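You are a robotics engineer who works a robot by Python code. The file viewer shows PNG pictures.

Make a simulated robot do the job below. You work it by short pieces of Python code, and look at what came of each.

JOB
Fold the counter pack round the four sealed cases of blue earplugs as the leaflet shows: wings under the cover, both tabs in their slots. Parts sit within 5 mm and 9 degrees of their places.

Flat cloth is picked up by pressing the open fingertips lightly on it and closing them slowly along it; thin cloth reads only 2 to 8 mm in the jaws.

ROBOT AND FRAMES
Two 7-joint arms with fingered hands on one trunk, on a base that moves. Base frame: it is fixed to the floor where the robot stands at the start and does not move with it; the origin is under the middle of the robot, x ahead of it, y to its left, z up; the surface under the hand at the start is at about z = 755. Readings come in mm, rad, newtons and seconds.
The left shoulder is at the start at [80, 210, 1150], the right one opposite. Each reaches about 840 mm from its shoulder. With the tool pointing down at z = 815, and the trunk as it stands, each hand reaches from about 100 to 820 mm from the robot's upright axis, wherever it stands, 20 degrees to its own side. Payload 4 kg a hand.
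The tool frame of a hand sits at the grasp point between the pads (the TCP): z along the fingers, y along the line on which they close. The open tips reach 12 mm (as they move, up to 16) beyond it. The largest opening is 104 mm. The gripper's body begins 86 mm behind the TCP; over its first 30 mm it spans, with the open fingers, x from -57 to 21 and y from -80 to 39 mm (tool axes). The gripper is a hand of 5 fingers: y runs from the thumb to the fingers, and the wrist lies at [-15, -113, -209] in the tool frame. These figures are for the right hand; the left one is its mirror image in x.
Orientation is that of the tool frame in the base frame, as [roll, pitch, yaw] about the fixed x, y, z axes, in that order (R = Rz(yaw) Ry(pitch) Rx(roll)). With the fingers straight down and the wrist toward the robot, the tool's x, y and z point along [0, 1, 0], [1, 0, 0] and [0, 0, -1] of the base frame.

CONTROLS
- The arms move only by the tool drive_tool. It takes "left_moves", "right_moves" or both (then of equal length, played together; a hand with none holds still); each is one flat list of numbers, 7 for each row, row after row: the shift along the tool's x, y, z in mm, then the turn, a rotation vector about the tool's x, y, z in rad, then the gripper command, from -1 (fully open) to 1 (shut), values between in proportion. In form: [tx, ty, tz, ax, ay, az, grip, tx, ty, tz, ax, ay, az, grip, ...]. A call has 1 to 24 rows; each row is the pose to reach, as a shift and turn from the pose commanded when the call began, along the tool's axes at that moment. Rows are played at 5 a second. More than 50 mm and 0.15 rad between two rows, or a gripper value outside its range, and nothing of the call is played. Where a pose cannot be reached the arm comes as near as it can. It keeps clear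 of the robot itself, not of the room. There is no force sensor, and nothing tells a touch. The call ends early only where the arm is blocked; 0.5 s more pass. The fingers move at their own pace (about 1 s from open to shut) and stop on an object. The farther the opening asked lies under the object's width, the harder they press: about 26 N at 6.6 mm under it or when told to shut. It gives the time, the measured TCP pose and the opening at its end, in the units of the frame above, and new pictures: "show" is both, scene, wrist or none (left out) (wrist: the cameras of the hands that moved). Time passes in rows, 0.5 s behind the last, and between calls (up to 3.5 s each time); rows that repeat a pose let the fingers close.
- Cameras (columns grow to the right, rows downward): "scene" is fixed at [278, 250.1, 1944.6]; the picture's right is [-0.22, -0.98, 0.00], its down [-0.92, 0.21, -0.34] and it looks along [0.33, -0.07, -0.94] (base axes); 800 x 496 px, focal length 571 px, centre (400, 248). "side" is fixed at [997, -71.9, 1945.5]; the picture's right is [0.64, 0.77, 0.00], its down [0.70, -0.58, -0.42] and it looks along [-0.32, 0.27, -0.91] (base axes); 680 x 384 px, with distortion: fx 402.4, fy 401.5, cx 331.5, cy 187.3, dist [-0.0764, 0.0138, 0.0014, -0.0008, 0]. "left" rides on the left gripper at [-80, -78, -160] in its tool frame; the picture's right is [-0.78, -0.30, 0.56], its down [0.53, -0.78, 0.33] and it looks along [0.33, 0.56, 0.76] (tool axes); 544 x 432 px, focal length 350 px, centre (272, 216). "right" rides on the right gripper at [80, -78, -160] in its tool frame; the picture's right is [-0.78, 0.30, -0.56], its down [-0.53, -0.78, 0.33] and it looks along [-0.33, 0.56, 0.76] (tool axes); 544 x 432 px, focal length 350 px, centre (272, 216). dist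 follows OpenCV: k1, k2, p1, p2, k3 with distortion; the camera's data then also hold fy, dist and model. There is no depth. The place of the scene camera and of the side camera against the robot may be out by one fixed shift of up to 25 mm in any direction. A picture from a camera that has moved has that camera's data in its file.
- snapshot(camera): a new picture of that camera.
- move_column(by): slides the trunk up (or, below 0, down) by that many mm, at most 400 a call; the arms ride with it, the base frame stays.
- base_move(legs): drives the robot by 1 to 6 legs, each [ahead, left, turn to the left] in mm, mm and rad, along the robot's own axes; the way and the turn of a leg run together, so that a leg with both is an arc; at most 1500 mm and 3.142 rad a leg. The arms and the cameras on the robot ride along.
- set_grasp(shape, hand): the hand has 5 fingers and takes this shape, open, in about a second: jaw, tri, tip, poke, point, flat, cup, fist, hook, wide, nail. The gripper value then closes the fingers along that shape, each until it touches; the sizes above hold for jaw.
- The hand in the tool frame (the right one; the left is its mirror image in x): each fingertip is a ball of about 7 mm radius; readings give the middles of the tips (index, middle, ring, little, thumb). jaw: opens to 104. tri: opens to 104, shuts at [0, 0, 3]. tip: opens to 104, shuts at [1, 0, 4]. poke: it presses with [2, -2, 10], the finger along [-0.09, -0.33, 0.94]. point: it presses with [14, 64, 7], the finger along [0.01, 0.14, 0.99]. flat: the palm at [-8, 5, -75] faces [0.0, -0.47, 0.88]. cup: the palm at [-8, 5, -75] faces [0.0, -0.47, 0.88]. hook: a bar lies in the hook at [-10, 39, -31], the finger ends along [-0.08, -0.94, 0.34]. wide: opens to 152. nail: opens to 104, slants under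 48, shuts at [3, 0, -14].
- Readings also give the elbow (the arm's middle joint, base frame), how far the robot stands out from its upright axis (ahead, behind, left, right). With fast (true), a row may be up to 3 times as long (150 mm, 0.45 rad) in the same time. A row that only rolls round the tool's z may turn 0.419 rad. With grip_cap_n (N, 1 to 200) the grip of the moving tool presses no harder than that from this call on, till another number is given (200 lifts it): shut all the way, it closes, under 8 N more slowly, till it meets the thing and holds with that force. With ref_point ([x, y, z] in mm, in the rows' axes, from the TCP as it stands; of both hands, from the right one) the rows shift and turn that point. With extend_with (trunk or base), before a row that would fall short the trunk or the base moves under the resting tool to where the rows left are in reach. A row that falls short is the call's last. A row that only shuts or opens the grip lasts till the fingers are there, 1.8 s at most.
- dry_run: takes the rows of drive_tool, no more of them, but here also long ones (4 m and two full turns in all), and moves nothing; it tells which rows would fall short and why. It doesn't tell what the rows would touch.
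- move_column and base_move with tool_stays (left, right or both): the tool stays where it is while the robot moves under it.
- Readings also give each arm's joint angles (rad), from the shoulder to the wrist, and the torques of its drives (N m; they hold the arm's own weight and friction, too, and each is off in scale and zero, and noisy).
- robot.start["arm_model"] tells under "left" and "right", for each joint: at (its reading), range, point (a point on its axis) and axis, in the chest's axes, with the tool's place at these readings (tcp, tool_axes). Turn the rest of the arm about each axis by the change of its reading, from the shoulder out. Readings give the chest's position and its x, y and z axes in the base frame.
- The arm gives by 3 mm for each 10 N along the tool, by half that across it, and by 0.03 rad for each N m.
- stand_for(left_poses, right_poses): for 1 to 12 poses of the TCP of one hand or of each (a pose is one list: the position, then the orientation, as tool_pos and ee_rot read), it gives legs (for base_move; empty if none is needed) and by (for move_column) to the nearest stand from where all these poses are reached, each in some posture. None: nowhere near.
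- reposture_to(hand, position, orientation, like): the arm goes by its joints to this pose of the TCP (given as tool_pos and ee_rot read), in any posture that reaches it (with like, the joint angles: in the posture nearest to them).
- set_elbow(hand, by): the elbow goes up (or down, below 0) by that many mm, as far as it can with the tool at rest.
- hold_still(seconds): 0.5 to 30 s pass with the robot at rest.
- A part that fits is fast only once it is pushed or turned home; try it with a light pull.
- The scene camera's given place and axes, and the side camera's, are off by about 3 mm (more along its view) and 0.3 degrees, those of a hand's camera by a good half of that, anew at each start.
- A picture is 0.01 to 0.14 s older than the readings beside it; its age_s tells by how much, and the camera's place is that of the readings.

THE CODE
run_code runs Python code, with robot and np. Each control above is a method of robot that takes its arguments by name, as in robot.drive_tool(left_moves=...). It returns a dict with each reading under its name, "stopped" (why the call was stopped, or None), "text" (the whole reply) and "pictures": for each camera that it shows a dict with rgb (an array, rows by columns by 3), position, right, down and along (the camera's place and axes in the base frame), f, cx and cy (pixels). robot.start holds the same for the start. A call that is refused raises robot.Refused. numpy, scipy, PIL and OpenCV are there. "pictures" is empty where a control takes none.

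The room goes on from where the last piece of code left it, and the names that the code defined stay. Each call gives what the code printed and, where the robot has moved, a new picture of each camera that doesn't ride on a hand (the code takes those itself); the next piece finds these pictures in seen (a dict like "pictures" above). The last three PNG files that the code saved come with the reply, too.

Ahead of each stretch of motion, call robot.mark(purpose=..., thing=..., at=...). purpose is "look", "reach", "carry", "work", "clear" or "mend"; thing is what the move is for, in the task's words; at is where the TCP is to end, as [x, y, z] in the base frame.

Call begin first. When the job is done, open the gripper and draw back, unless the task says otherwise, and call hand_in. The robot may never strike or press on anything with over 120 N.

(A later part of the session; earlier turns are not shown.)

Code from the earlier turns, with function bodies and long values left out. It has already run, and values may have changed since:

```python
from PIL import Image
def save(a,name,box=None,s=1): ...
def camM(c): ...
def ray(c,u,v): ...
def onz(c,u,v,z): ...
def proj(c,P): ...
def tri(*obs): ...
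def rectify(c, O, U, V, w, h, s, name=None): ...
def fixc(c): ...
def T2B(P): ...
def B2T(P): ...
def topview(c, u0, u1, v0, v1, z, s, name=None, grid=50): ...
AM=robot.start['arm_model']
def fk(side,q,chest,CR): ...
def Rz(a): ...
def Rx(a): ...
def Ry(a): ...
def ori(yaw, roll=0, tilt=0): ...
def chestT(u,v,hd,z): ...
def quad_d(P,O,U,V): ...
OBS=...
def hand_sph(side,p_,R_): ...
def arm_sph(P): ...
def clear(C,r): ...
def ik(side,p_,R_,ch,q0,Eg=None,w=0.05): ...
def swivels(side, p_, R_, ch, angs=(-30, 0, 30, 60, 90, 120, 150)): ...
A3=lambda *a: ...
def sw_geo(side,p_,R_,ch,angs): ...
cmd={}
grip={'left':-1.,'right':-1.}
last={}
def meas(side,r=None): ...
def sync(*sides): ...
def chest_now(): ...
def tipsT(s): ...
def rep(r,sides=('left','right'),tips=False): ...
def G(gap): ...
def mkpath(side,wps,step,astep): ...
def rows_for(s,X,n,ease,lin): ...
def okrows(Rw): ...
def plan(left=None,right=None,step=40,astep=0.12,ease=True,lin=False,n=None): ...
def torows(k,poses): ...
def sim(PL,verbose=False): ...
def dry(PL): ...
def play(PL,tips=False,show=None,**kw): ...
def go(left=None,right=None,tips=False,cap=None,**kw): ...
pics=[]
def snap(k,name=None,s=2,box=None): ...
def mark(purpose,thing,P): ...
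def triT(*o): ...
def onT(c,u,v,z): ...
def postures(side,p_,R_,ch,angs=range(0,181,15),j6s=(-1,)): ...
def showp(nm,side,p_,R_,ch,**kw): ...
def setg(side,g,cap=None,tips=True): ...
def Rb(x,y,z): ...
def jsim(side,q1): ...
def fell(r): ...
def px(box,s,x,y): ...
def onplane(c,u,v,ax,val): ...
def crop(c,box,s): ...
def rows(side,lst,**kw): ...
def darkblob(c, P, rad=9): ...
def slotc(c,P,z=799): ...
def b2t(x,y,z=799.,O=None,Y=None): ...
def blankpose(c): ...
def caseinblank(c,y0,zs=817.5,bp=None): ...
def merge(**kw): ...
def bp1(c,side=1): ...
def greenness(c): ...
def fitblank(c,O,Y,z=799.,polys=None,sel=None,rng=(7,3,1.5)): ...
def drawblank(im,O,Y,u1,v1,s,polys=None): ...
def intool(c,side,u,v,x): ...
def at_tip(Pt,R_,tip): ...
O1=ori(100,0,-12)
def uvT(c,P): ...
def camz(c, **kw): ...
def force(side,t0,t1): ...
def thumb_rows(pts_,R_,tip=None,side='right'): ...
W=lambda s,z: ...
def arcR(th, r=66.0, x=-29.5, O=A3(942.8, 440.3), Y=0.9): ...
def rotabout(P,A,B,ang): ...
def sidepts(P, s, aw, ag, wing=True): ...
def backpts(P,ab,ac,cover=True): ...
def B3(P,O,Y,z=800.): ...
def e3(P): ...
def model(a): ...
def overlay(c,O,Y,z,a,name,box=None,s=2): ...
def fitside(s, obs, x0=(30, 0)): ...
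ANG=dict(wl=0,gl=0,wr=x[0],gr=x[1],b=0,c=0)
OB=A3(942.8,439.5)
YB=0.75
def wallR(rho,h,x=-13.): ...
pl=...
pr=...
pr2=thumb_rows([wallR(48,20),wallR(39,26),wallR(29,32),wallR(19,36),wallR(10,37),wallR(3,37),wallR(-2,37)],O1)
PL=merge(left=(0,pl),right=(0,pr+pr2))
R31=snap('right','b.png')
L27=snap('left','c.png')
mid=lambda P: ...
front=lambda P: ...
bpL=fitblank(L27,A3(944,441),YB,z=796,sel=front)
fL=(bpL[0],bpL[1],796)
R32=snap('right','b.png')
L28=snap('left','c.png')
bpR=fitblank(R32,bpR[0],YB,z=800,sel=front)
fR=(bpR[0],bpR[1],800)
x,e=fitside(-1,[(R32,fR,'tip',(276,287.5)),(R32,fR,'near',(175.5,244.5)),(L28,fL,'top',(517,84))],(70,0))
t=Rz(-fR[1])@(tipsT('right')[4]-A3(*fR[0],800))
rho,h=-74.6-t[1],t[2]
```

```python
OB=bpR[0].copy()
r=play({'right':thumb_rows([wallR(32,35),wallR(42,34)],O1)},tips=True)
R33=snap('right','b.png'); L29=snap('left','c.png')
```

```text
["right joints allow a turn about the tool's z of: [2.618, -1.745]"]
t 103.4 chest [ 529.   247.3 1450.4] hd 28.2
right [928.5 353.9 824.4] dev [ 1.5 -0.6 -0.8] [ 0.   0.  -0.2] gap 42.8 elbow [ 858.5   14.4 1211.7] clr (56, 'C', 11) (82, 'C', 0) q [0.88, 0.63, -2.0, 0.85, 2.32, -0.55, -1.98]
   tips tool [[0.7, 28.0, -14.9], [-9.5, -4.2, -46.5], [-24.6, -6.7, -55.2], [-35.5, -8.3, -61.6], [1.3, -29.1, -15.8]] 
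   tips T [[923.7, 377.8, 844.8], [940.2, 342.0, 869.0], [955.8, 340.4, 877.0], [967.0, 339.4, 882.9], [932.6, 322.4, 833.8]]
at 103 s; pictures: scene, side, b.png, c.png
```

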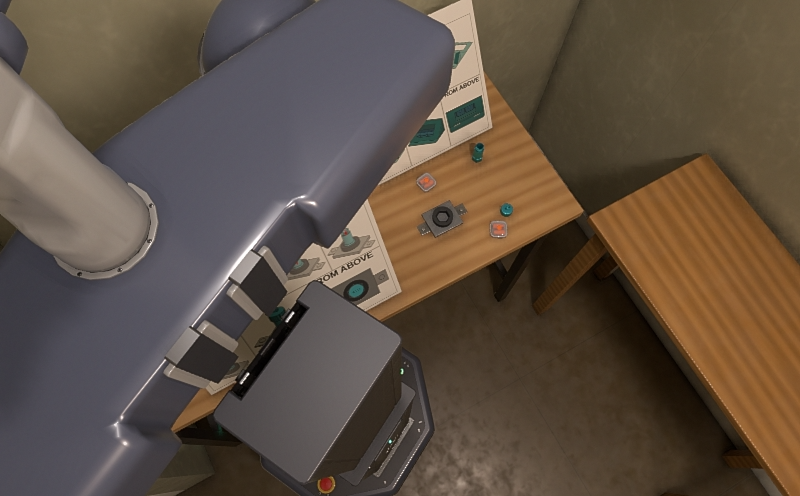

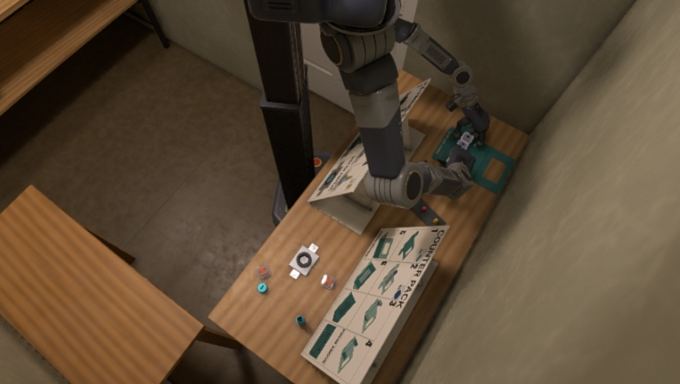

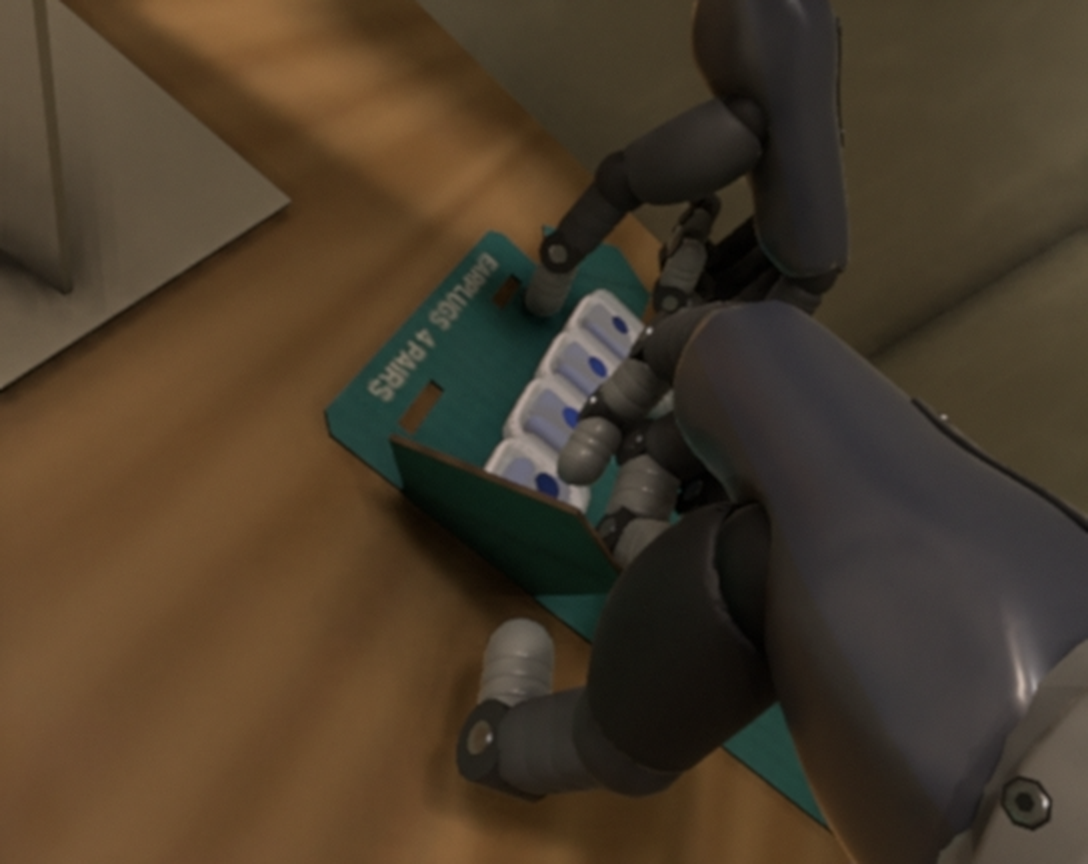

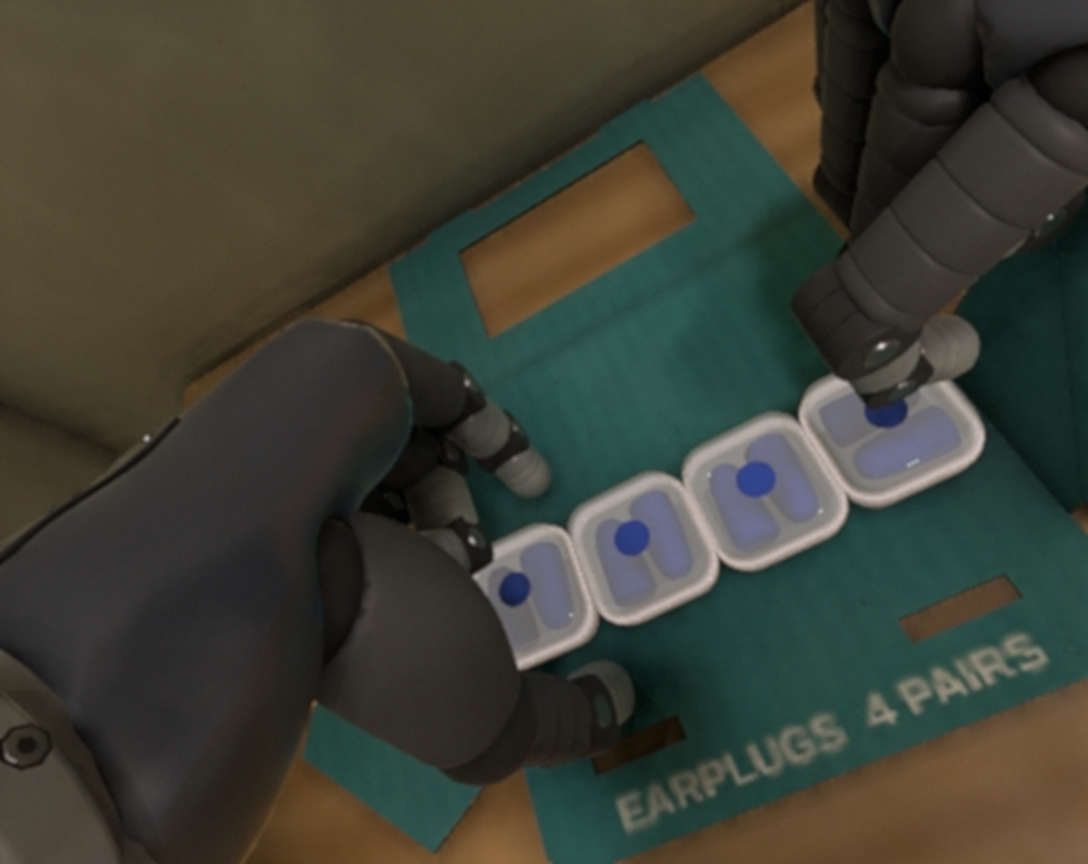

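```python
bpR=fitblank(R33,OB,YB,z=800,sel=front); fR=(bpR[0],bpR[1],800)
print('free',fitside(-1,[(R33,fR,'tip',(291,258)),(R33,fR,'near',(195,219.5))],(70,0)))
r=play({'right':thumb_rows([wallR(28,35),wallR(14,36.5),wallR(4,37),wallR(-1,37)],O1)})
r=robot.hold_still(seconds=4.0); last['r']=r
R34=snap('right'); L30=snap('left')
r=play({'right':thumb_rows([wallR(4,37),wallR(11,37),wallR(19,36.5),wallR(28,35)],O1)})
R35=snap('right'); L31=snap('left','c.png')
save(R34,'a.png',(100,180,340,400),4); save(R35,'b.png',(100,180,340,400),4)
```

```text
free (array([68.1, -1.3]), np.float64(5.580942024373144))
["right joints allow a turn about the tool's z of: [3.665, -1.047]"]
t 104.7 chest [ 529.1  247.6 1450.3] hd 28.2
right [923.7 398.2 827.4] dev [-2.7  0.6 -0.8] [-0.2 -0.1 -0.3] gap 42.8 elbow [ 870.5   45.7 1213.1] clr (82, 'C', 10) (96, 'wallB', 0) q [0.69, 0.63, -1.91, 0.81, 2.35, -0.49, -1.93]
["right joints allow a turn about the tool's z of: [2.618, -1.571]"]
t 109.9 chest [ 529.   247.1 1450.4] hd 28.2
right [925.3 367.3 827.1] dev [-1.5 -1.3  0.9] [ 0.1  0.1 -0.2] gap 42.4 elbow [ 862.2   20.  1210.7] clr (65, 'C', 11) (93, 'wallB', 0) q [0.83, 0.62, -1.97, 0.85, 2.31, -0.53, -1.96]
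at 110 s; pictures: scene, side, c.png, a.png, b.png
```

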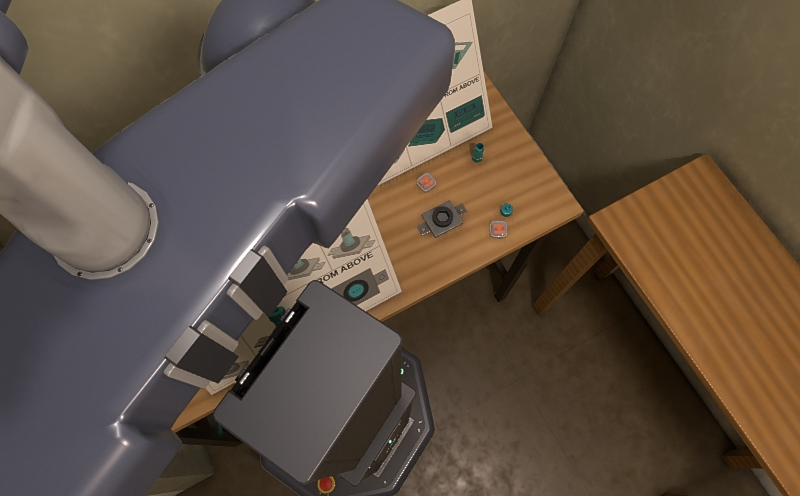

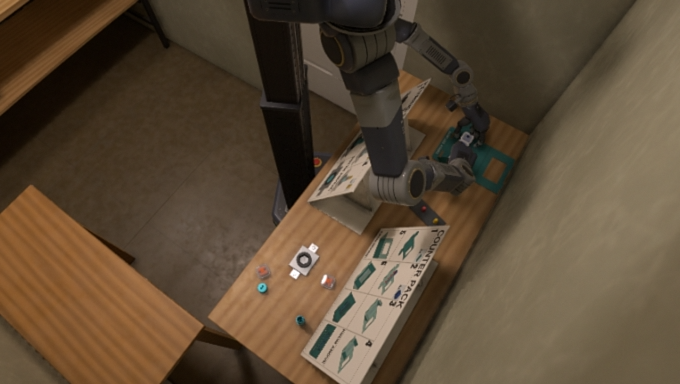

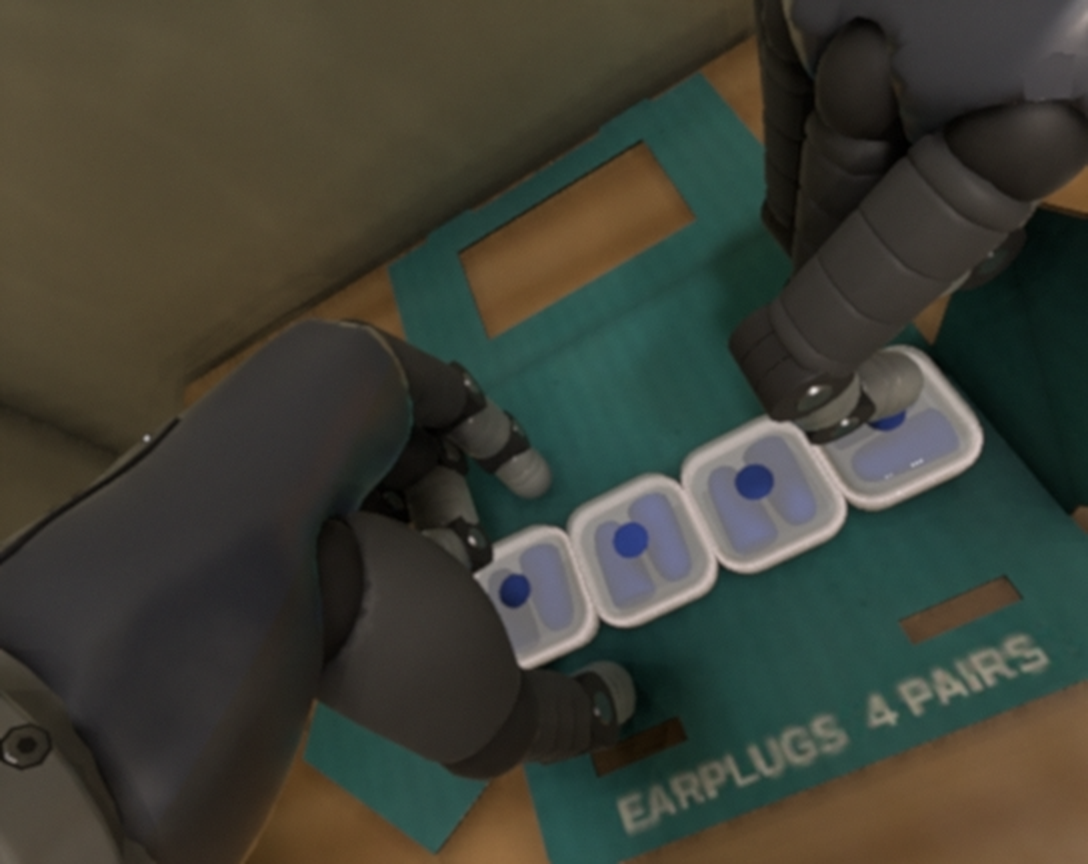

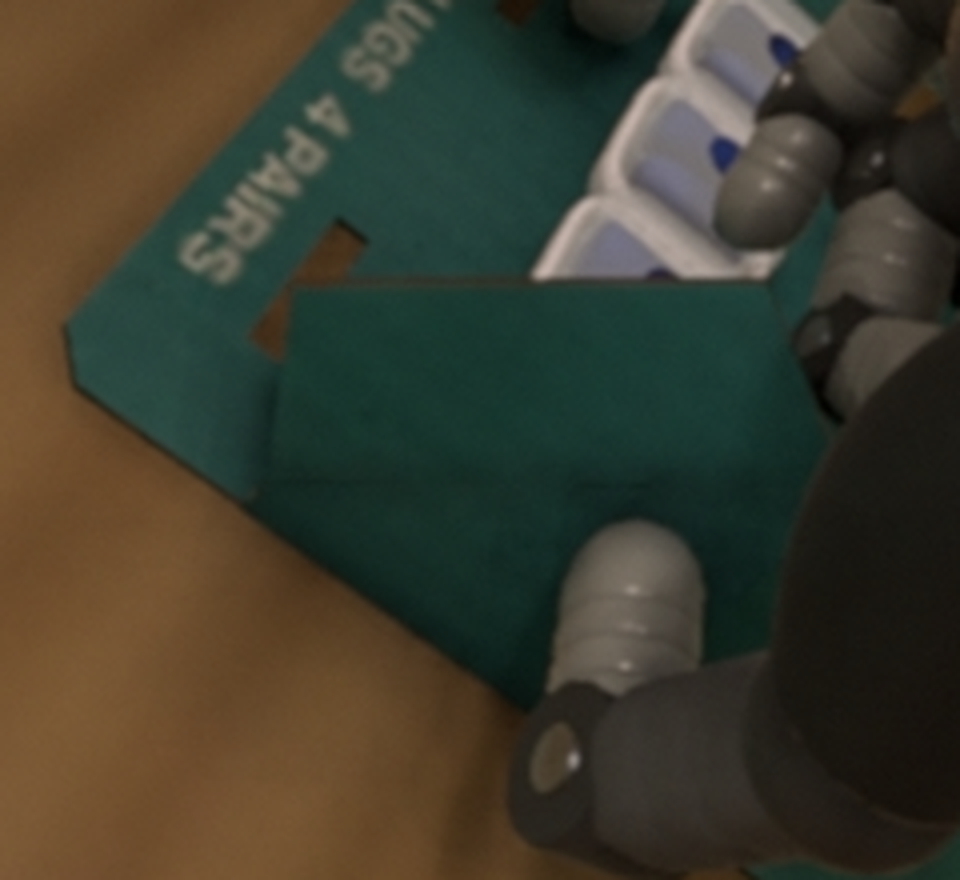

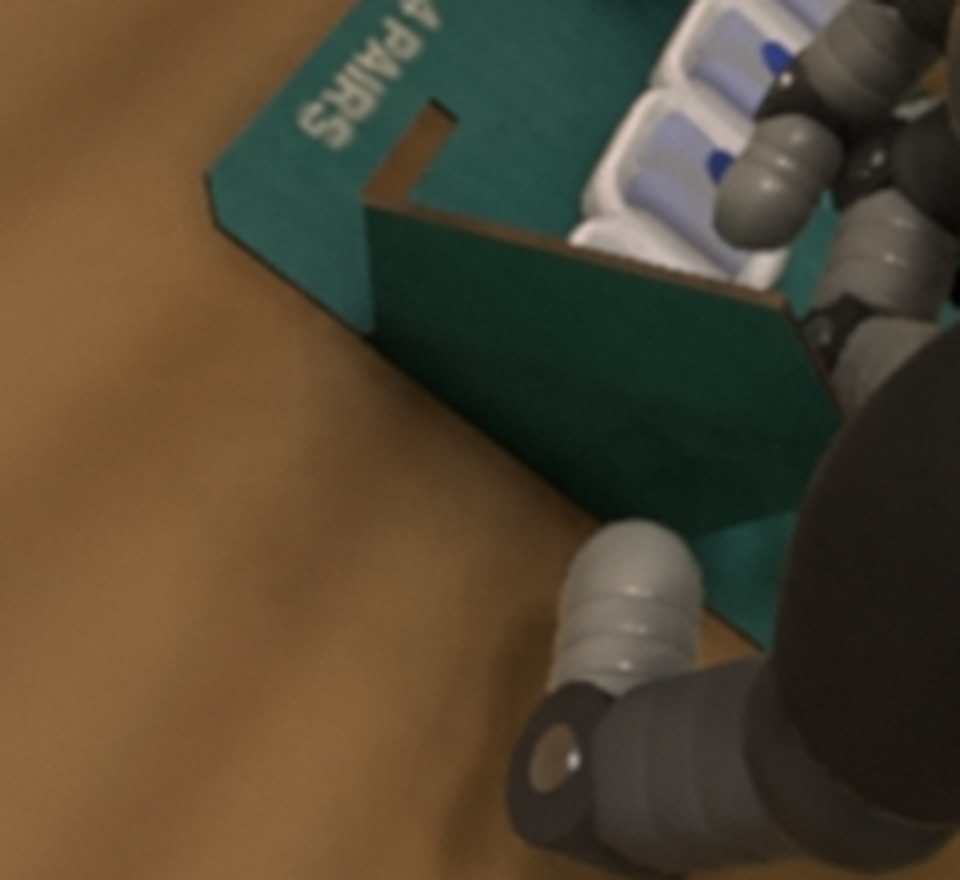

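```python
import inspect
names=['ori','G','A3','Rz','meas','sync','rep','tipsT','chest_now','plan','rows','merge','sim','dry','play','setg','fell','mark','showp','force','at_tip','thumb_rows','wallR','snap','save','topview','onT','triT','proj','fitblank','drawblank','caseinblank','b2t','sidepts','backpts','B3','model','overlay','fitside']
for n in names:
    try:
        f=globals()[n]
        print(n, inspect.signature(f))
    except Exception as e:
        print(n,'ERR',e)
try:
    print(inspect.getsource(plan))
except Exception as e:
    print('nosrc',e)
print(cmd, grip)
print(OB,YB,ANG if 'ANG' in globals() else None)
cR=snap('right','R36'); cL=snap('left','L36')
```

```text
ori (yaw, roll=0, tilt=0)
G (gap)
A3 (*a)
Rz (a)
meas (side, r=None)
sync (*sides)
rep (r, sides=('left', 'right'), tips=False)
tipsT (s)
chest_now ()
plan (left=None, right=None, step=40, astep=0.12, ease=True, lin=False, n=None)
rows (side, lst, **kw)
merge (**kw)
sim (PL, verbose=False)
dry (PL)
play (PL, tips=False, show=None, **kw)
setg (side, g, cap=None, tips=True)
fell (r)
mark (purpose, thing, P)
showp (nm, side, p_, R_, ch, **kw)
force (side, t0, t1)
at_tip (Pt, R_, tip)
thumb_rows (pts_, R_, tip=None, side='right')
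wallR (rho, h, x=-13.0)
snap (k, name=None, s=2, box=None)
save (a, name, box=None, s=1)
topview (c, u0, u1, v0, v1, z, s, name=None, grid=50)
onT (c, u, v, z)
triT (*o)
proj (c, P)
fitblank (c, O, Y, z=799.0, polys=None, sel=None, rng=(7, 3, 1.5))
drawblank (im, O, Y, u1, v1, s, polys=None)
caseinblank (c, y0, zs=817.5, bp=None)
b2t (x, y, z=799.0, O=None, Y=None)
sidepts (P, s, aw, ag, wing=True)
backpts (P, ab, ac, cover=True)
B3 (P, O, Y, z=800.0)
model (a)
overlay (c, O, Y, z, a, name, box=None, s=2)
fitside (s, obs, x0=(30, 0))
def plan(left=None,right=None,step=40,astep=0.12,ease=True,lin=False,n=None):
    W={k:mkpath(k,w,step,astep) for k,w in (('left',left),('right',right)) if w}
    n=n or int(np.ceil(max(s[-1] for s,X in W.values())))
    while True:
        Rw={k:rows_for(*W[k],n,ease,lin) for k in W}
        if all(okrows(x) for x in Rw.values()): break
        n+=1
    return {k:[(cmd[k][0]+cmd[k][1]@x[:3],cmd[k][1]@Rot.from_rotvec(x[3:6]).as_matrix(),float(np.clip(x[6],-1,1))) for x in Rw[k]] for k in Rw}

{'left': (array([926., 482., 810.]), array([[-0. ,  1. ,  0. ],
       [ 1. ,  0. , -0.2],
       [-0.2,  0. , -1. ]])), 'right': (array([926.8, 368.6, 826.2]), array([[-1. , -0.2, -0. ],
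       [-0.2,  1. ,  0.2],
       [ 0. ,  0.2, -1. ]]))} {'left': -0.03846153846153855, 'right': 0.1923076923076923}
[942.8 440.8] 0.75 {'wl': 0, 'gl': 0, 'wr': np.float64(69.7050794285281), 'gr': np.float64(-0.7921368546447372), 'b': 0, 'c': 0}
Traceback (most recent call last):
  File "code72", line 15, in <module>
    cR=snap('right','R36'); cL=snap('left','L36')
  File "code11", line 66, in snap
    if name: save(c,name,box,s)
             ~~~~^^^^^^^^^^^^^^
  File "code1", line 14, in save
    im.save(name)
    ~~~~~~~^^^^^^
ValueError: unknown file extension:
at 110 s; pictures: none, as the robot has not moved
```

```python
cR=snap('right','R36.png'); cL=snap('left','L36.png')
```

```text
at 110 s; pictures: R36.png, L36.png
```

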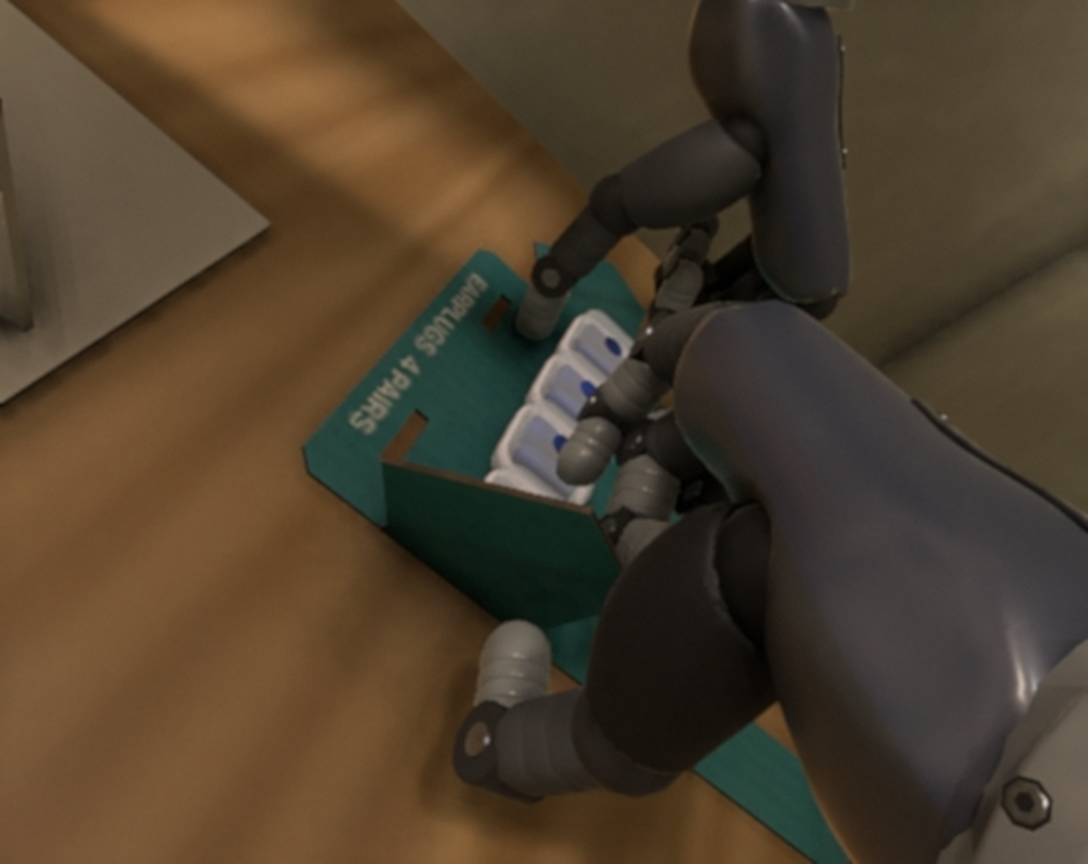

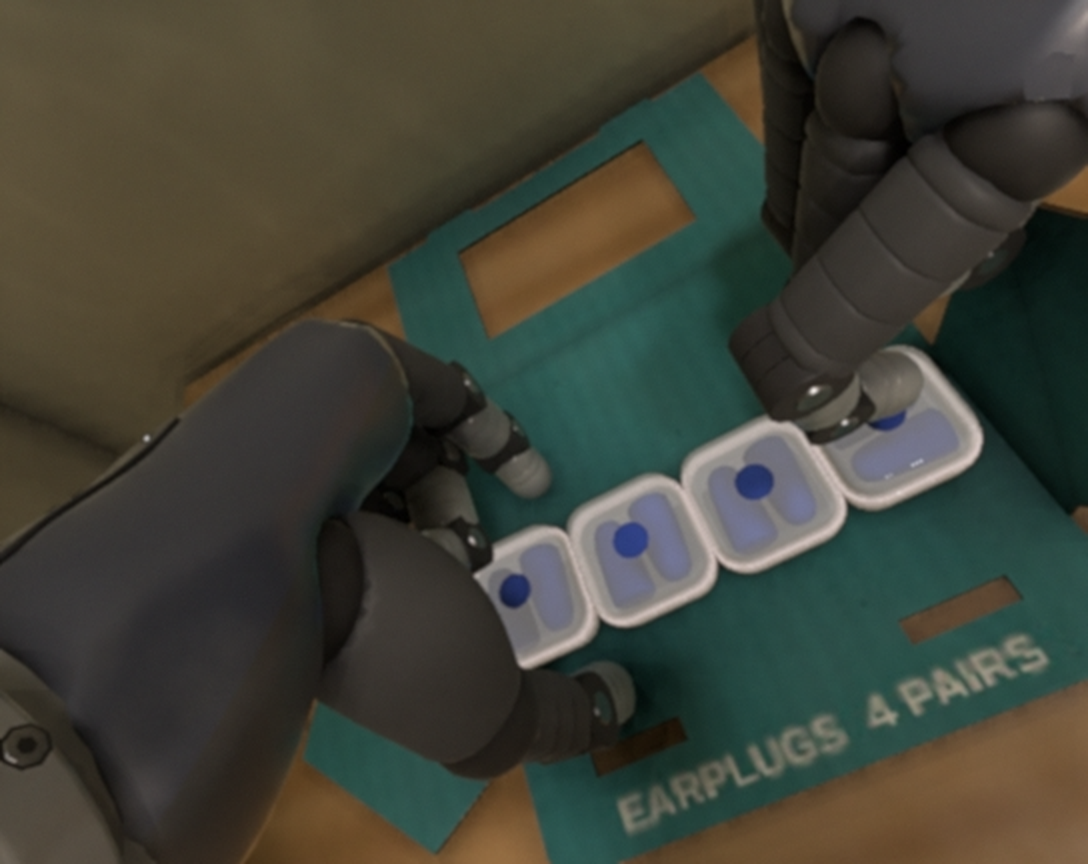

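```python
import os
print(sorted([f for f in os.listdir('.') if f.endswith('.png')]))
print(os.getcwd())
print(fitblank(cR,OB,YB,800,sel=front))
print(fitblank(cL,A3(945,442),0.8,796))
print(fitside(-1,[(cR,(OB,YB,800),'tip',(295.5,254)),(cR,(OB,YB,800),'near',(191,230))],(80,0)))
```

```text
['L36.png', 'R36.png', 'a.png', 'b.png', 'c.png', 'left.png', 'right.png']
/workdir/runs/start0
(array([943.7, 439.8]), 0.78, (112, 0.12))
(array([944.6, 441.5]), 1.15, (205, 0.36))
(array([81.5, -4.6]), np.float64(3.334083478028731))
at 110 s; pictures: none, as the robot has not moved
```

```python
print(len(pics),[ (i,k) for i,(k,c) in enumerate(pics)])
print({k:v for k,v in OBS.items()})
c0=robot.start['pictures']; print(c0.keys())
save(c0['scene'],'a.png',None,1.5)
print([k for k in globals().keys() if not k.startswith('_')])
```

```text
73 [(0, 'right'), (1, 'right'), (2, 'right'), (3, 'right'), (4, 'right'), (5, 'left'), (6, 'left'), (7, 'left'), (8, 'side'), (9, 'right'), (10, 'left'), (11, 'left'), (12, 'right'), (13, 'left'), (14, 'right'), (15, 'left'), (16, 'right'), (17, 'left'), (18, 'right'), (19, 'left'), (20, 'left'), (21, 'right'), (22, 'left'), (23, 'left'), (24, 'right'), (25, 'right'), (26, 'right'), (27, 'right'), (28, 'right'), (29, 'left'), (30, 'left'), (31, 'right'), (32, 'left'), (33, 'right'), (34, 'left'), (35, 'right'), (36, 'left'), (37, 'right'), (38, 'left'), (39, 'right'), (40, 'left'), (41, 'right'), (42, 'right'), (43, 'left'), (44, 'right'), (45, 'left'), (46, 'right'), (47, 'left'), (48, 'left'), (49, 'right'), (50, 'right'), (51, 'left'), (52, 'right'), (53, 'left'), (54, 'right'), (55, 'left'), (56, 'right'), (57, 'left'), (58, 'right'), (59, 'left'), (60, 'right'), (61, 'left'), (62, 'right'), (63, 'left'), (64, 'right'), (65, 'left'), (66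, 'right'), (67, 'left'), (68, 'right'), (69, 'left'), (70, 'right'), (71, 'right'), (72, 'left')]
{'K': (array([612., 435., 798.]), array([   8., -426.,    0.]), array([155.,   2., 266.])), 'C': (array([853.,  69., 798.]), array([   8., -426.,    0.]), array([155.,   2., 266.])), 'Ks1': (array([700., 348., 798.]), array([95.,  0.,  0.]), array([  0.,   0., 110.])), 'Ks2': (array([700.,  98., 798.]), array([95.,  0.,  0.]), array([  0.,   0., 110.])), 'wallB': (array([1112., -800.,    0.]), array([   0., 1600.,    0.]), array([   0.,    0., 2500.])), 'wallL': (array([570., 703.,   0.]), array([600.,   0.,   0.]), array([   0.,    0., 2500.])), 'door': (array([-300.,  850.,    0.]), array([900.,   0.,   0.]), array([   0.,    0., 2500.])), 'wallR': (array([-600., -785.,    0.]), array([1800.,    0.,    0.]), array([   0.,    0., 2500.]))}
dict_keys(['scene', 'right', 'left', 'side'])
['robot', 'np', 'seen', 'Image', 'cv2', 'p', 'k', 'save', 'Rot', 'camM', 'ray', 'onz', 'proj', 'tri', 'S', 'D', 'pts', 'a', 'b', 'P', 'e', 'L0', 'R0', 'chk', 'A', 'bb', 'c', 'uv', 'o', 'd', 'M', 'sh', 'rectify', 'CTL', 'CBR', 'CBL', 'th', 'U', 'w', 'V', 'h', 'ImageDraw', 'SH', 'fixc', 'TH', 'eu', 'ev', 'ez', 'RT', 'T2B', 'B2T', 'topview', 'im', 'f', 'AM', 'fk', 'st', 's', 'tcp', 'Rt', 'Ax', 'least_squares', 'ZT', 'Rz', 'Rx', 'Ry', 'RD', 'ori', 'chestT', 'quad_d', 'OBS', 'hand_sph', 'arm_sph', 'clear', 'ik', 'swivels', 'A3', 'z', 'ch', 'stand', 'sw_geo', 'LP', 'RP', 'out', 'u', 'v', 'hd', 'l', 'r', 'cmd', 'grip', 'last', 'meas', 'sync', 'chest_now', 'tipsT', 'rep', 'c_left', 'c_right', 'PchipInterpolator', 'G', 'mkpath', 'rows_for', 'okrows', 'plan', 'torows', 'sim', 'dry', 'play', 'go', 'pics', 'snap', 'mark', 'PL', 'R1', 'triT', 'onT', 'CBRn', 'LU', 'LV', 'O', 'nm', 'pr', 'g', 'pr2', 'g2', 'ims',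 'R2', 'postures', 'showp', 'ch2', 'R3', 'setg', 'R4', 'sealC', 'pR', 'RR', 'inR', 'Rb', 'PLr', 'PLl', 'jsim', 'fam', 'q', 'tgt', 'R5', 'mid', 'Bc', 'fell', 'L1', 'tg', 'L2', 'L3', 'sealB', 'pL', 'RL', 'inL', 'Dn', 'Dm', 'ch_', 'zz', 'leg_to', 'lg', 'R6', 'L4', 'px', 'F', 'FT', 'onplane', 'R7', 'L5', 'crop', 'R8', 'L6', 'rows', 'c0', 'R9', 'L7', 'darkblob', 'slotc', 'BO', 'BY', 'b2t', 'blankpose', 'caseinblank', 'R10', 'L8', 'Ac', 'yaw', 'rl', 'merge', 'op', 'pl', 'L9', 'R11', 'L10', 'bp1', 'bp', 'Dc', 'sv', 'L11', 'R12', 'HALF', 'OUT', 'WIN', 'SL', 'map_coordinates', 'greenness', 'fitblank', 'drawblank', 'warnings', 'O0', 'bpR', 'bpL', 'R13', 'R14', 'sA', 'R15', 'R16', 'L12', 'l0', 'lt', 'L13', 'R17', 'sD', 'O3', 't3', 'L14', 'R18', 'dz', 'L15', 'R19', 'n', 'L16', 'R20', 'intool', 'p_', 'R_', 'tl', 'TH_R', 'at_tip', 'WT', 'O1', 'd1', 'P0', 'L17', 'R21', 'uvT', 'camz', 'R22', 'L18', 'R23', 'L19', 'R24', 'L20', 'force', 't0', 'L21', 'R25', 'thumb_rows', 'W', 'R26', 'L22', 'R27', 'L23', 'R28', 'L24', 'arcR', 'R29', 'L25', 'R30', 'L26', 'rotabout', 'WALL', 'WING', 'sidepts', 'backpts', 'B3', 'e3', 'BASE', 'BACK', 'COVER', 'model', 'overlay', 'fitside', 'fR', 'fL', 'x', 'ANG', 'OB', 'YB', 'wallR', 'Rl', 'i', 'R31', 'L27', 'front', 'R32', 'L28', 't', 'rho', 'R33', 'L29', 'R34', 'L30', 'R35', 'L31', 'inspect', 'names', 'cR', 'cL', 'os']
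at 110 s; pictures: a.png
```

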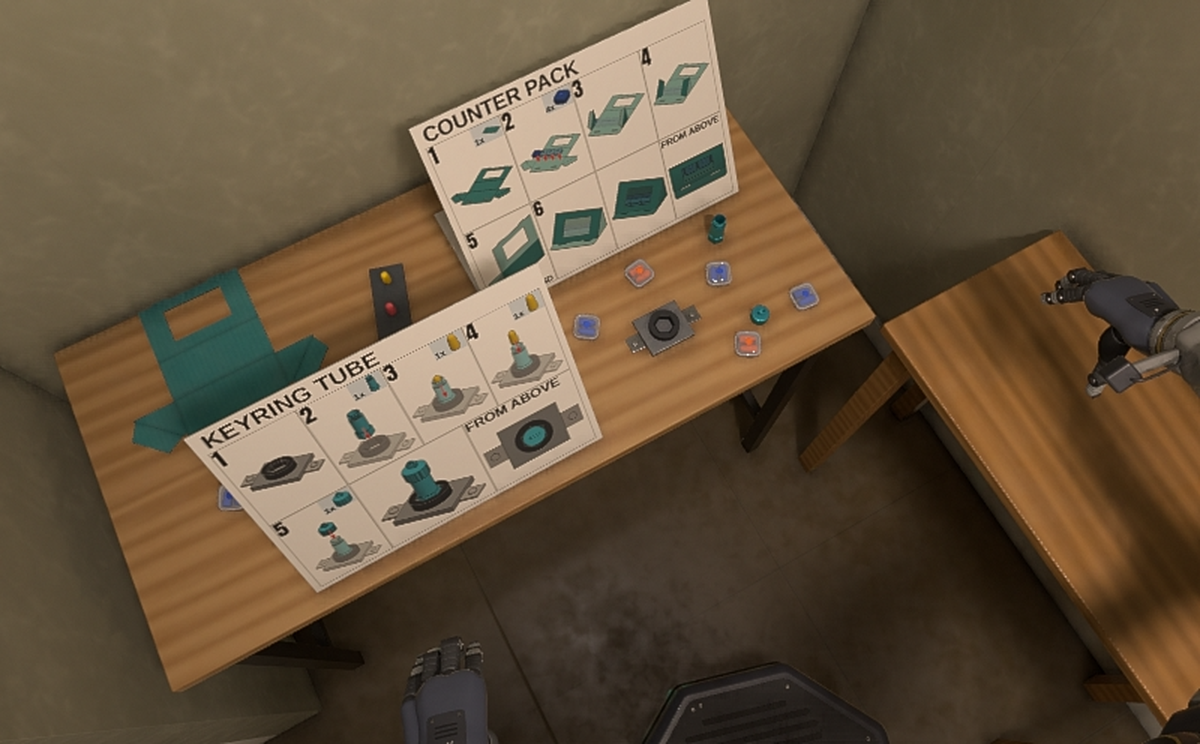

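```python
ims=[Image.fromarray(np.asarray(pics[i][1]['rgb']).astype(np.uint8)) for i in range(4)]
W_=Image.new('RGB',(1088,864))
for i,im in enumerate(ims): W_.paste(im,((i%2)*544,(i//2)*432))
W_.save('a.png')
save(c0['scene'],'b.png',(270,0,500,200),5)
```

```text
at 110 s; pictures: a.png, b.png
```

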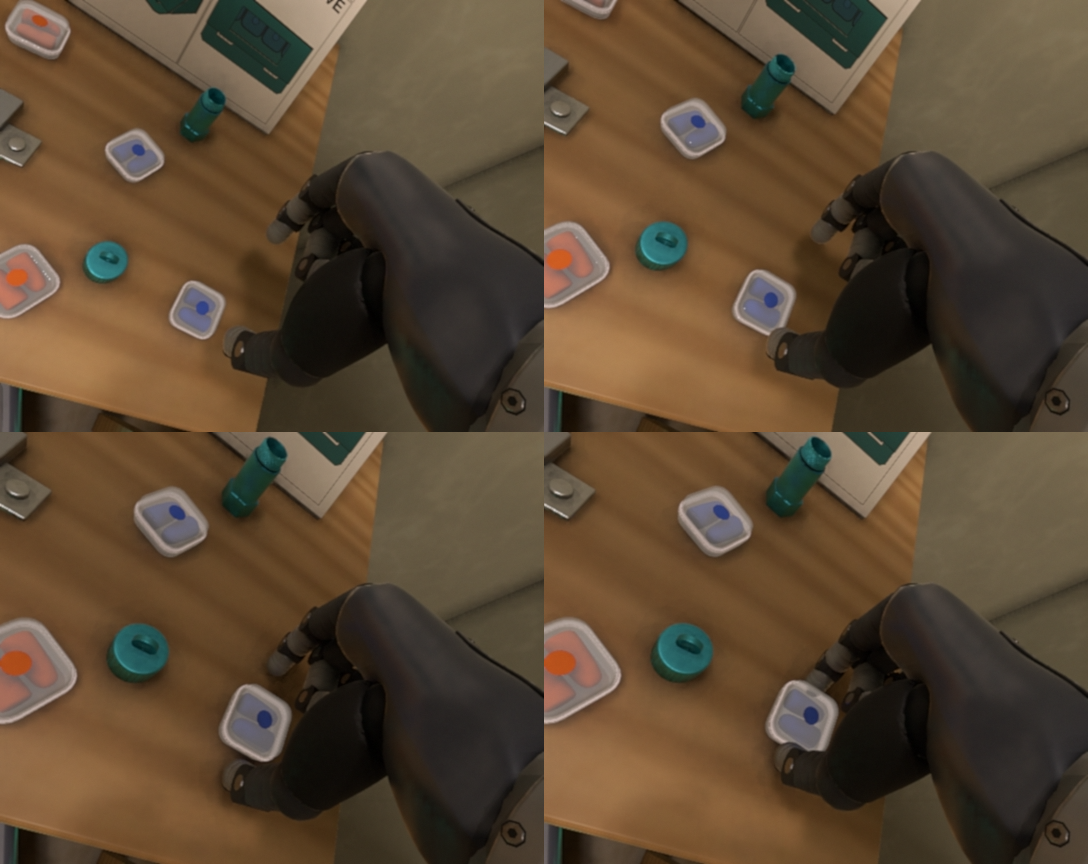

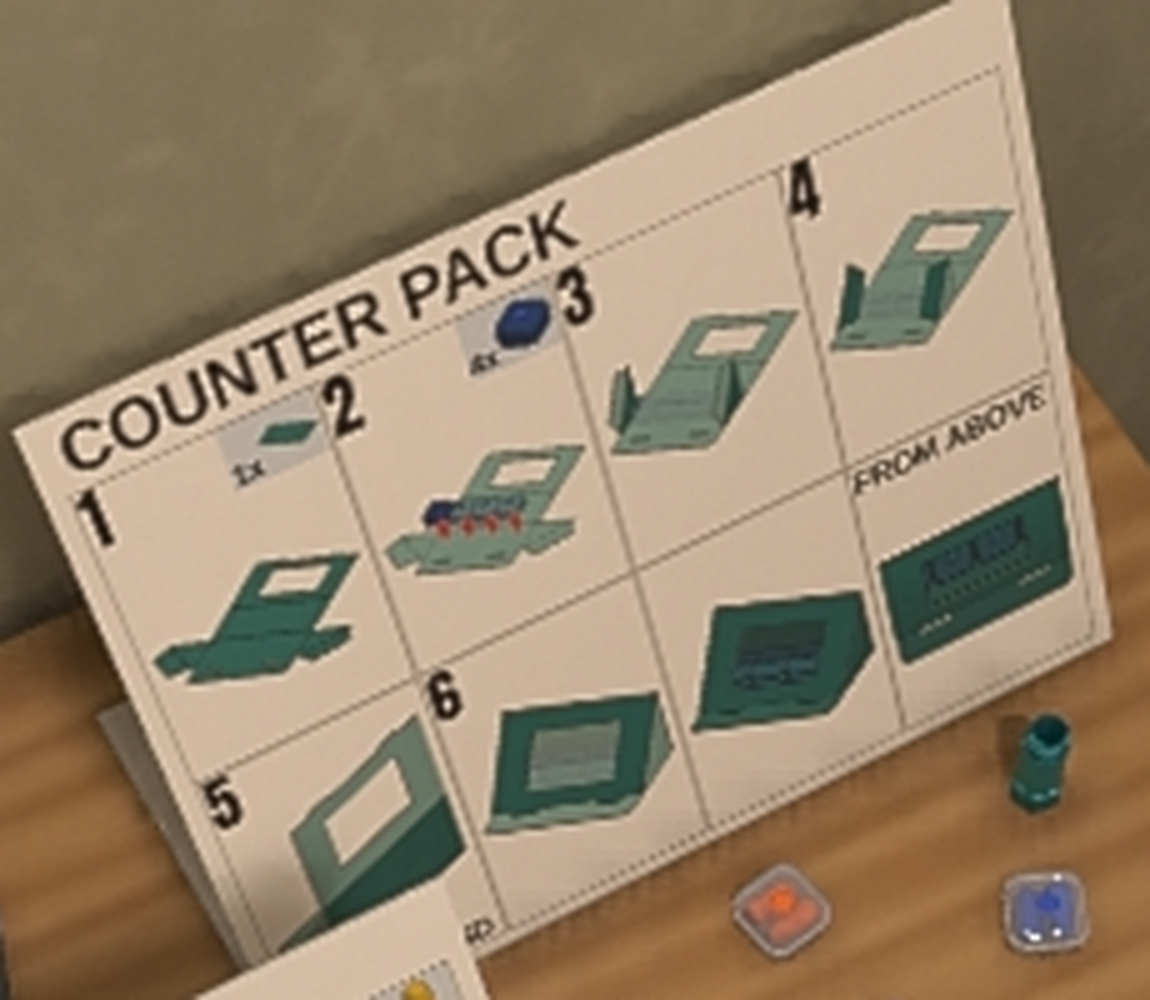

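```python
OB=A3(943.7,440.3); YB=0.85
def bl(x,y,h,O=None,Y=None): return b2t(x,y,800+h,OB if O is None else O,YB if Y is None else Y)
CI=A3(-1.3,126,0); CT=A3(-36.5,137.5,0)
def pinchL(aw,roll=0,O=None,Y=None,dz=0):
    O=OB if O is None else O; Y=YB if Y is None else Y
    a=B3(sidepts(CI,1,aw,0,False),O,Y,799.5)[0]; b=B3(sidepts(CT,1,aw,0,False),O,Y,799.5)[0]
    d=a-b; yaw=np.degrees(np.arctan2(d[1],d[0])); tilt=np.degrees(np.arctan2(-d[2],np.hypot(*d[:2])))
    R_=ori(yaw,roll,tilt); return (a+b)/2-R_@A3(0,0,-5)+A3(0,0,dz),R_,yaw,tilt
for aw in (0,30,60,90,102): 
    p_,R_,y_,t_=pinchL(aw); print(aw,p_,round(y_,1),round(t_,1))
p0,R0L,_,_=pinchL(0)
HR=bl(30,-26,0); RH=ori(91,0,0)
pl=plan(left=[((926,482,822),None,None,12),((925,510,842),ori(-4,6),None,30),((p0[0],p0[1],838),R0L,None,35)])['left']
pr=plan(right=[((962,368,830),ori(98,0,-9),None,22),((HR[0],HR[1]-12,834),ori(93,0,-2),G(60),22),((HR[0],HR[1],822),RH,G(60),14)])['right']
PL=merge(left=(0,pl),right=(1,pr)); sim(PL)
PLa={'left':pl+[(p0,R0L,0)]+[pinchL(a)[:2]+(0,) for a in range(10,111,10)]}
sim(PLa,True)
```

```text
0 [922.8 571.8 794.5] -17.2 -0.0
30 [922.2 564.3 823.1] -14.9 8.9
60 [921.9 543.4 844.2] -8.4 15.6
90 [922.1 514.6 851.9] 0.8 18.1
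102 [922.4 502.6 850.6] 4.7 17.7
sim left 6 rows arm (33, 'wallL', 13, 4) hand (31, 'wallL', 0, 4) err 0.0 elbow [ 577.   482.1 1160.7] [-0.25, 0.33, 0.33, 0.8, 0.56, -0.76, -1.23]
sim right 6 rows arm (61, 'C', 11, 1) hand (62, 'wallB', 0, 2) err 0.0 elbow [ 920.7  106.9 1249.2] [0.38, 0.81, -2.04, 0.7, 2.37, -0.3, -1.45]
0 [926.  481.3 817.6] [ 551.6  461.9 1154.8] (36, 'K', 11) (60, 'K', 0) 0.0 [-0.51, 0.24, 0.33, 0.81, 0.52, -0.51, -0.63]
1 [925.6 494.3 834.9] [ 546.1  462.8 1153.8] (45, 'K', 12) (64, 'K', 8) 0.0 [-0.5, 0.22, 0.33, 0.9, 0.47, -0.59, -0.63]
2 [924.5 522.6 842.5] [ 551.9  466.8 1154.8] (62, 'K', 11) (60, 'K', 8) 0.0 [-0.42, 0.24, 0.33, 0.92, 0.48, -0.66, -0.81]
3 [923.6 549.5 841.1] [ 564.   473.4 1157.2] (58, 'wallL', 13) (56, 'wallL', 0) 0.0 [-0.33, 0.28, 0.33, 0.87, 0.53, -0.72, -1.04]
4 [922.8 571.8 838. ] [ 577.   482.  1160.7] (33, 'wallL', 13) (31, 'wallL', 0) 0.0 [-0.25, 0.33, 0.33, 0.8, 0.56, -0.76, -1.23]
5 [922.8 571.8 794.5] [ 602.3  493.4 1169.5] (33, 'wallL', 13) (31, 'wallL', 0) 0.0 [-0.2, 0.42, 0.36, 0.51, 0.67, -0.62, -1.45]
6 [922.6 571.  804.4] [ 600.2  490.2 1168.5] (38, 'wallL', 13) (36, 'wallL', 0) 0.0 [-0.23, 0.42, 0.34, 0.59, 0.53, -0.66, -1.27]
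7 [922.4 568.5 814.1] [ 599.2  487.  1167.9] (45, 'wallL', 13) (43, 'wallL', 0) 0.0 [-0.26, 0.41, 0.32, 0.65, 0.42, -0.71, -1.11]
8 [922.2 564.3 823.1] [ 599.1  483.8 1167.6] (54, 'wallL', 13) (52, 'wallL', 0) 0.0 [-0.29, 0.41, 0.31, 0.7, 0.32, -0.75, -0.96]
9 [922.1 558.6 831.3] [ 599.5  480.6 1167.6] (64, 'wallL', 13) (62, 'wallL', 0) 0.0 [-0.32, 0.41, 0.3, 0.74, 0.23, -0.8, -0.83]
10 [922.  551.6 838.4] [ 600.1  477.3 1167.8] (67, 'K', 10) (73, 'wallL', 0) 0.0 [-0.36, 0.41, 0.29, 0.77, 0.16, -0.84, -0.7]
11 [921.9 543.4 844.2] [ 600.6  474.  1167.8] (62, 'K', 10) (85, 'wallL', 0) 0.0 [-0.39, 0.41, 0.29, 0.8, 0.1, -0.87, -0.58]
12 [922.  534.3 848.4] [ 600.4  470.5 1167.8] (57, 'K', 10) (96, 'K', 8) 0.0 [-0.43, 0.41, 0.28, 0.82, 0.05, -0.89, -0.46]
13 [922.  524.6 851. ] [ 599.3  467.  1167.4] (51, 'K', 11) (101, 'K', 8) 0.0 [-0.46, 0.41, 0.28, 0.83, 0.01, -0.91, -0.35]
14 [922.1 514.6 851.9] [ 596.9  463.5 1166.6] (43, 'K', 11) (95, 'K', 0) 0.0 [-0.5, 0.4, 0.28, 0.85, -0.03, -0.91, -0.25]
15 [922.3 504.6 851. ] [ 593.1  460.1 1165.4] (35, 'K', 11) (86, 'K', 0) 0.0 [-0.53, 0.39, 0.28, 0.86, -0.06, -0.9, -0.14]
16 [922.5 494.9 848.4] [ 588.2  457.1 1163.9] (25, 'K', 11) (75, 'K', 0) 0.0 [-0.57, 0.37, 0.28, 0.87, -0.09, -0.88, -0.04]
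sim left 17 rows arm (25, 'K', 11, 16) hand (31, 'wallL', 0, 4) err 0.0 elbow [ 588.2  457.1 1163.9] [-0.57, 0.37, 0.28, 0.87, -0.09, -0.88, -0.04]
at 110 s; pictures: none, as the robot has not moved
```

```python
print(AM['left']['range'],AM['right']['range'])
print(last['r']['right_joint angles'],last['r']['left_joint angles'])
dry({'right':pr+[(bl(30,-26,7),RH,G(60))]})
dry(PLa)
```

```text
[[-1.8675, 1.8675], [-1.15192, 2.16421], [-2.56563, 2.56563], [0.03491, 2.56563], [-2.86234, 2.86234], [-2.00713, 2.00713], [-3.00197, 3.00197]] [[-1.8675, 1.8675], [-1.15192, 2.16421], [-2.56563, 2.56563], [0.03491, 2.56563], [-2.86234, 2.86234], [-2.00713, 2.00713], [-3.00197, 3.00197]]
[0.834, 0.625, -1.974, 0.85, 2.314, -0.525, -1.955] [-0.504, 0.25, 0.328, 0.794, 0.527, -0.503, -0.648]
every row is in reach
right fingertips at the last pose, as now bent (base frame): [[817.0, 687.0, 821.0], [836.0, 659.0, 854.0], [852.0, 661.0, 862.0], [863.0, 663.0, 869.0], [832.0, 632.0, 822.0]]
every row is in reach
left fingertips at the last pose, as now bent (base frame): [[784.0, 737.0, 835.0], [761.0, 737.0, 895.0], [754.0, 751.0, 904.0], [751.0, 762.0, 911.0], [723.0, 711.0, 856.0]]
at 110 s; pictures: scene, side
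```

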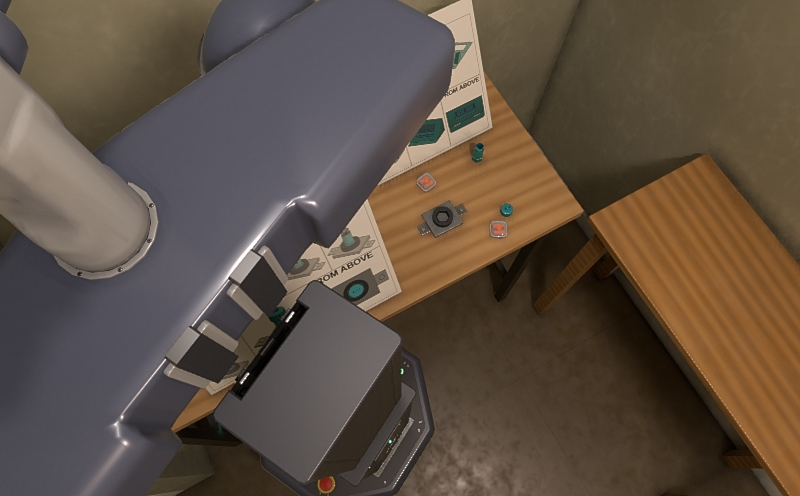

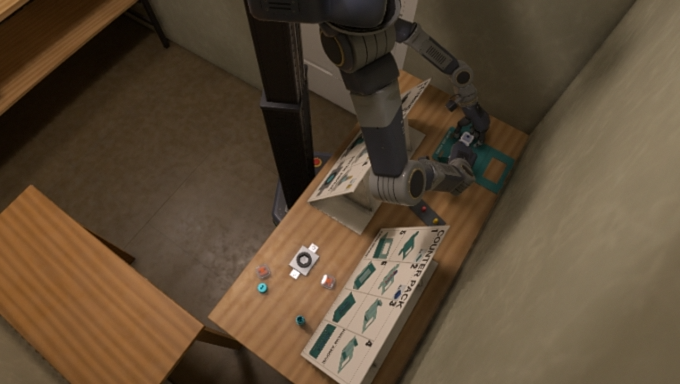

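```python
mark('reach','left side wall of the pack',(p0[0],p0[1],838))
r=play(PL,True)
r=robot.set_grasp(shape='nail',hand='left'); grip['left']=-1; last['r']=r; rep(r,('left','right'),True)
R37=snap('right','right.png'); L37=snap('left','left.png')
print(fitblank(R37,OB,YB,800,sel=front)); print(fitblank(L37,OB,YB,800),fitblank(L37,OB,YB,796))
```

```text
["left joints allow a turn about the tool's z of: [0.698, -0.524]", "right joints allow a turn about the tool's z of: [0.524, -0.524]"]
t 111.6 chest [ 529.2  248.3 1449.9] hd 28.2
left [920.5 574.4 838. ] dev [-2.4  2.7  0. ] [-0.  -0.3 -0.2] gap 54.5 elbow [ 570.1  482.4 1157.9] clr (30, 'wallL', 13) (28, 'wallL', 0) q [-0.24, 0.31, 0.33, 0.83, 0.58, -0.78, -1.24]
   tips tool [[-0.4, 34.4, 4.6], [8.7, -3.6, -46.6], [25.2, -6.8, -55.2], [36.0, -8.2, -61.9], [0.9, -36.0, 3.2]] 
   tips T [[953.2, 563.7, 833.6], [919.4, 583.8, 884.6], [921.3, 600.5, 893.2], [923.1, 611.3, 899.9], [886.4, 586.1, 834.6]]
right [973.7 415.7 819.7] dev [-0.3  0.9 -2.3] [-0.2  0.1 -0. ] gap 60.3 elbow [ 919.3  106.5 1249.3] clr (72, 'wallB', 13) (69, 'wallB', 0) q [0.38, 0.8, -2.03, 0.7, 2.33, -0.3, -1.43]
   tips tool [[-0.4, 37.3, -4.4], [-9.5, -4.2, -46.5], [-24.6, -6.7, -55.2], [-35.5, -8.3, -61.6], [0.3, -38.4, -6.7]] 
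   tips T [[973.5, 453.0, 824.0], [983.4, 411.8, 866.2], [998.6, 409.6, 874.9], [1009.5, 408.2, 881.3], [974.1, 377.3, 826.5]]
t 112.5 chest [ 529.5  248.8 1449.9] hd 28.2
left [920.9 574.6 837.7] dev [-2.   2.9 -0.3] [-0.2 -0.1 -0.1] gap 97.3 elbow [ 570.1  482.4 1157.9] clr (30, 'wallL', 13) (28, 'wallL', 0) q [-0.24, 0.31, 0.33, 0.83, 0.57, -0.77, -1.23]
   tips tool [[0.3, 59.3, 1.4], [8.7, -3.6, -46.6], [25.2, -6.8, -55.2], [36.0, -8.2, -61.9], [-0.3, -59.1, 1.0]] 
   tips T [[977.6, 557.3, 836.5], [919.9, 584.2, 884.3], [921.8, 600.9, 892.8], [923.6, 611.7, 899.5], [864.3, 591.9, 836.5]]
right [973.5 416.2 819.7] dev [-0.6  1.5 -2.3] [-0.1  0.1  0.2] gap 60.3 elbow [ 919.3  106.5 1249.3] clr (73, 'wallB', 13) (69, 'wallB', 0) q [0.38, 0.8, -2.03, 0.7, 2.33, -0.3, -1.43]
   tips tool [[-0.4, 37.3, -4.4], [-9.5, -4.2, -46.5], [-24.6, -6.7, -55.2], [-35.5, -8.3, -61.6], [0.3, -38.4, -6.7]] 
   tips T [[973.1, 453.5, 824.0], [983.2, 412.3, 866.2], [998.3, 410.1, 874.9], [1009.3, 408.8, 881.2], [974.0, 377.9, 826.5]]
(array([943.2, 439.7]), 0.91, (124, 0.14))
(array([944.9, 441.8]), 1.22, (182, 0.16)) (array([946.2, 441.9]), 1.07, (156, 0.17))
at 113 s; pictures: scene, side, right.png, left.png
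```

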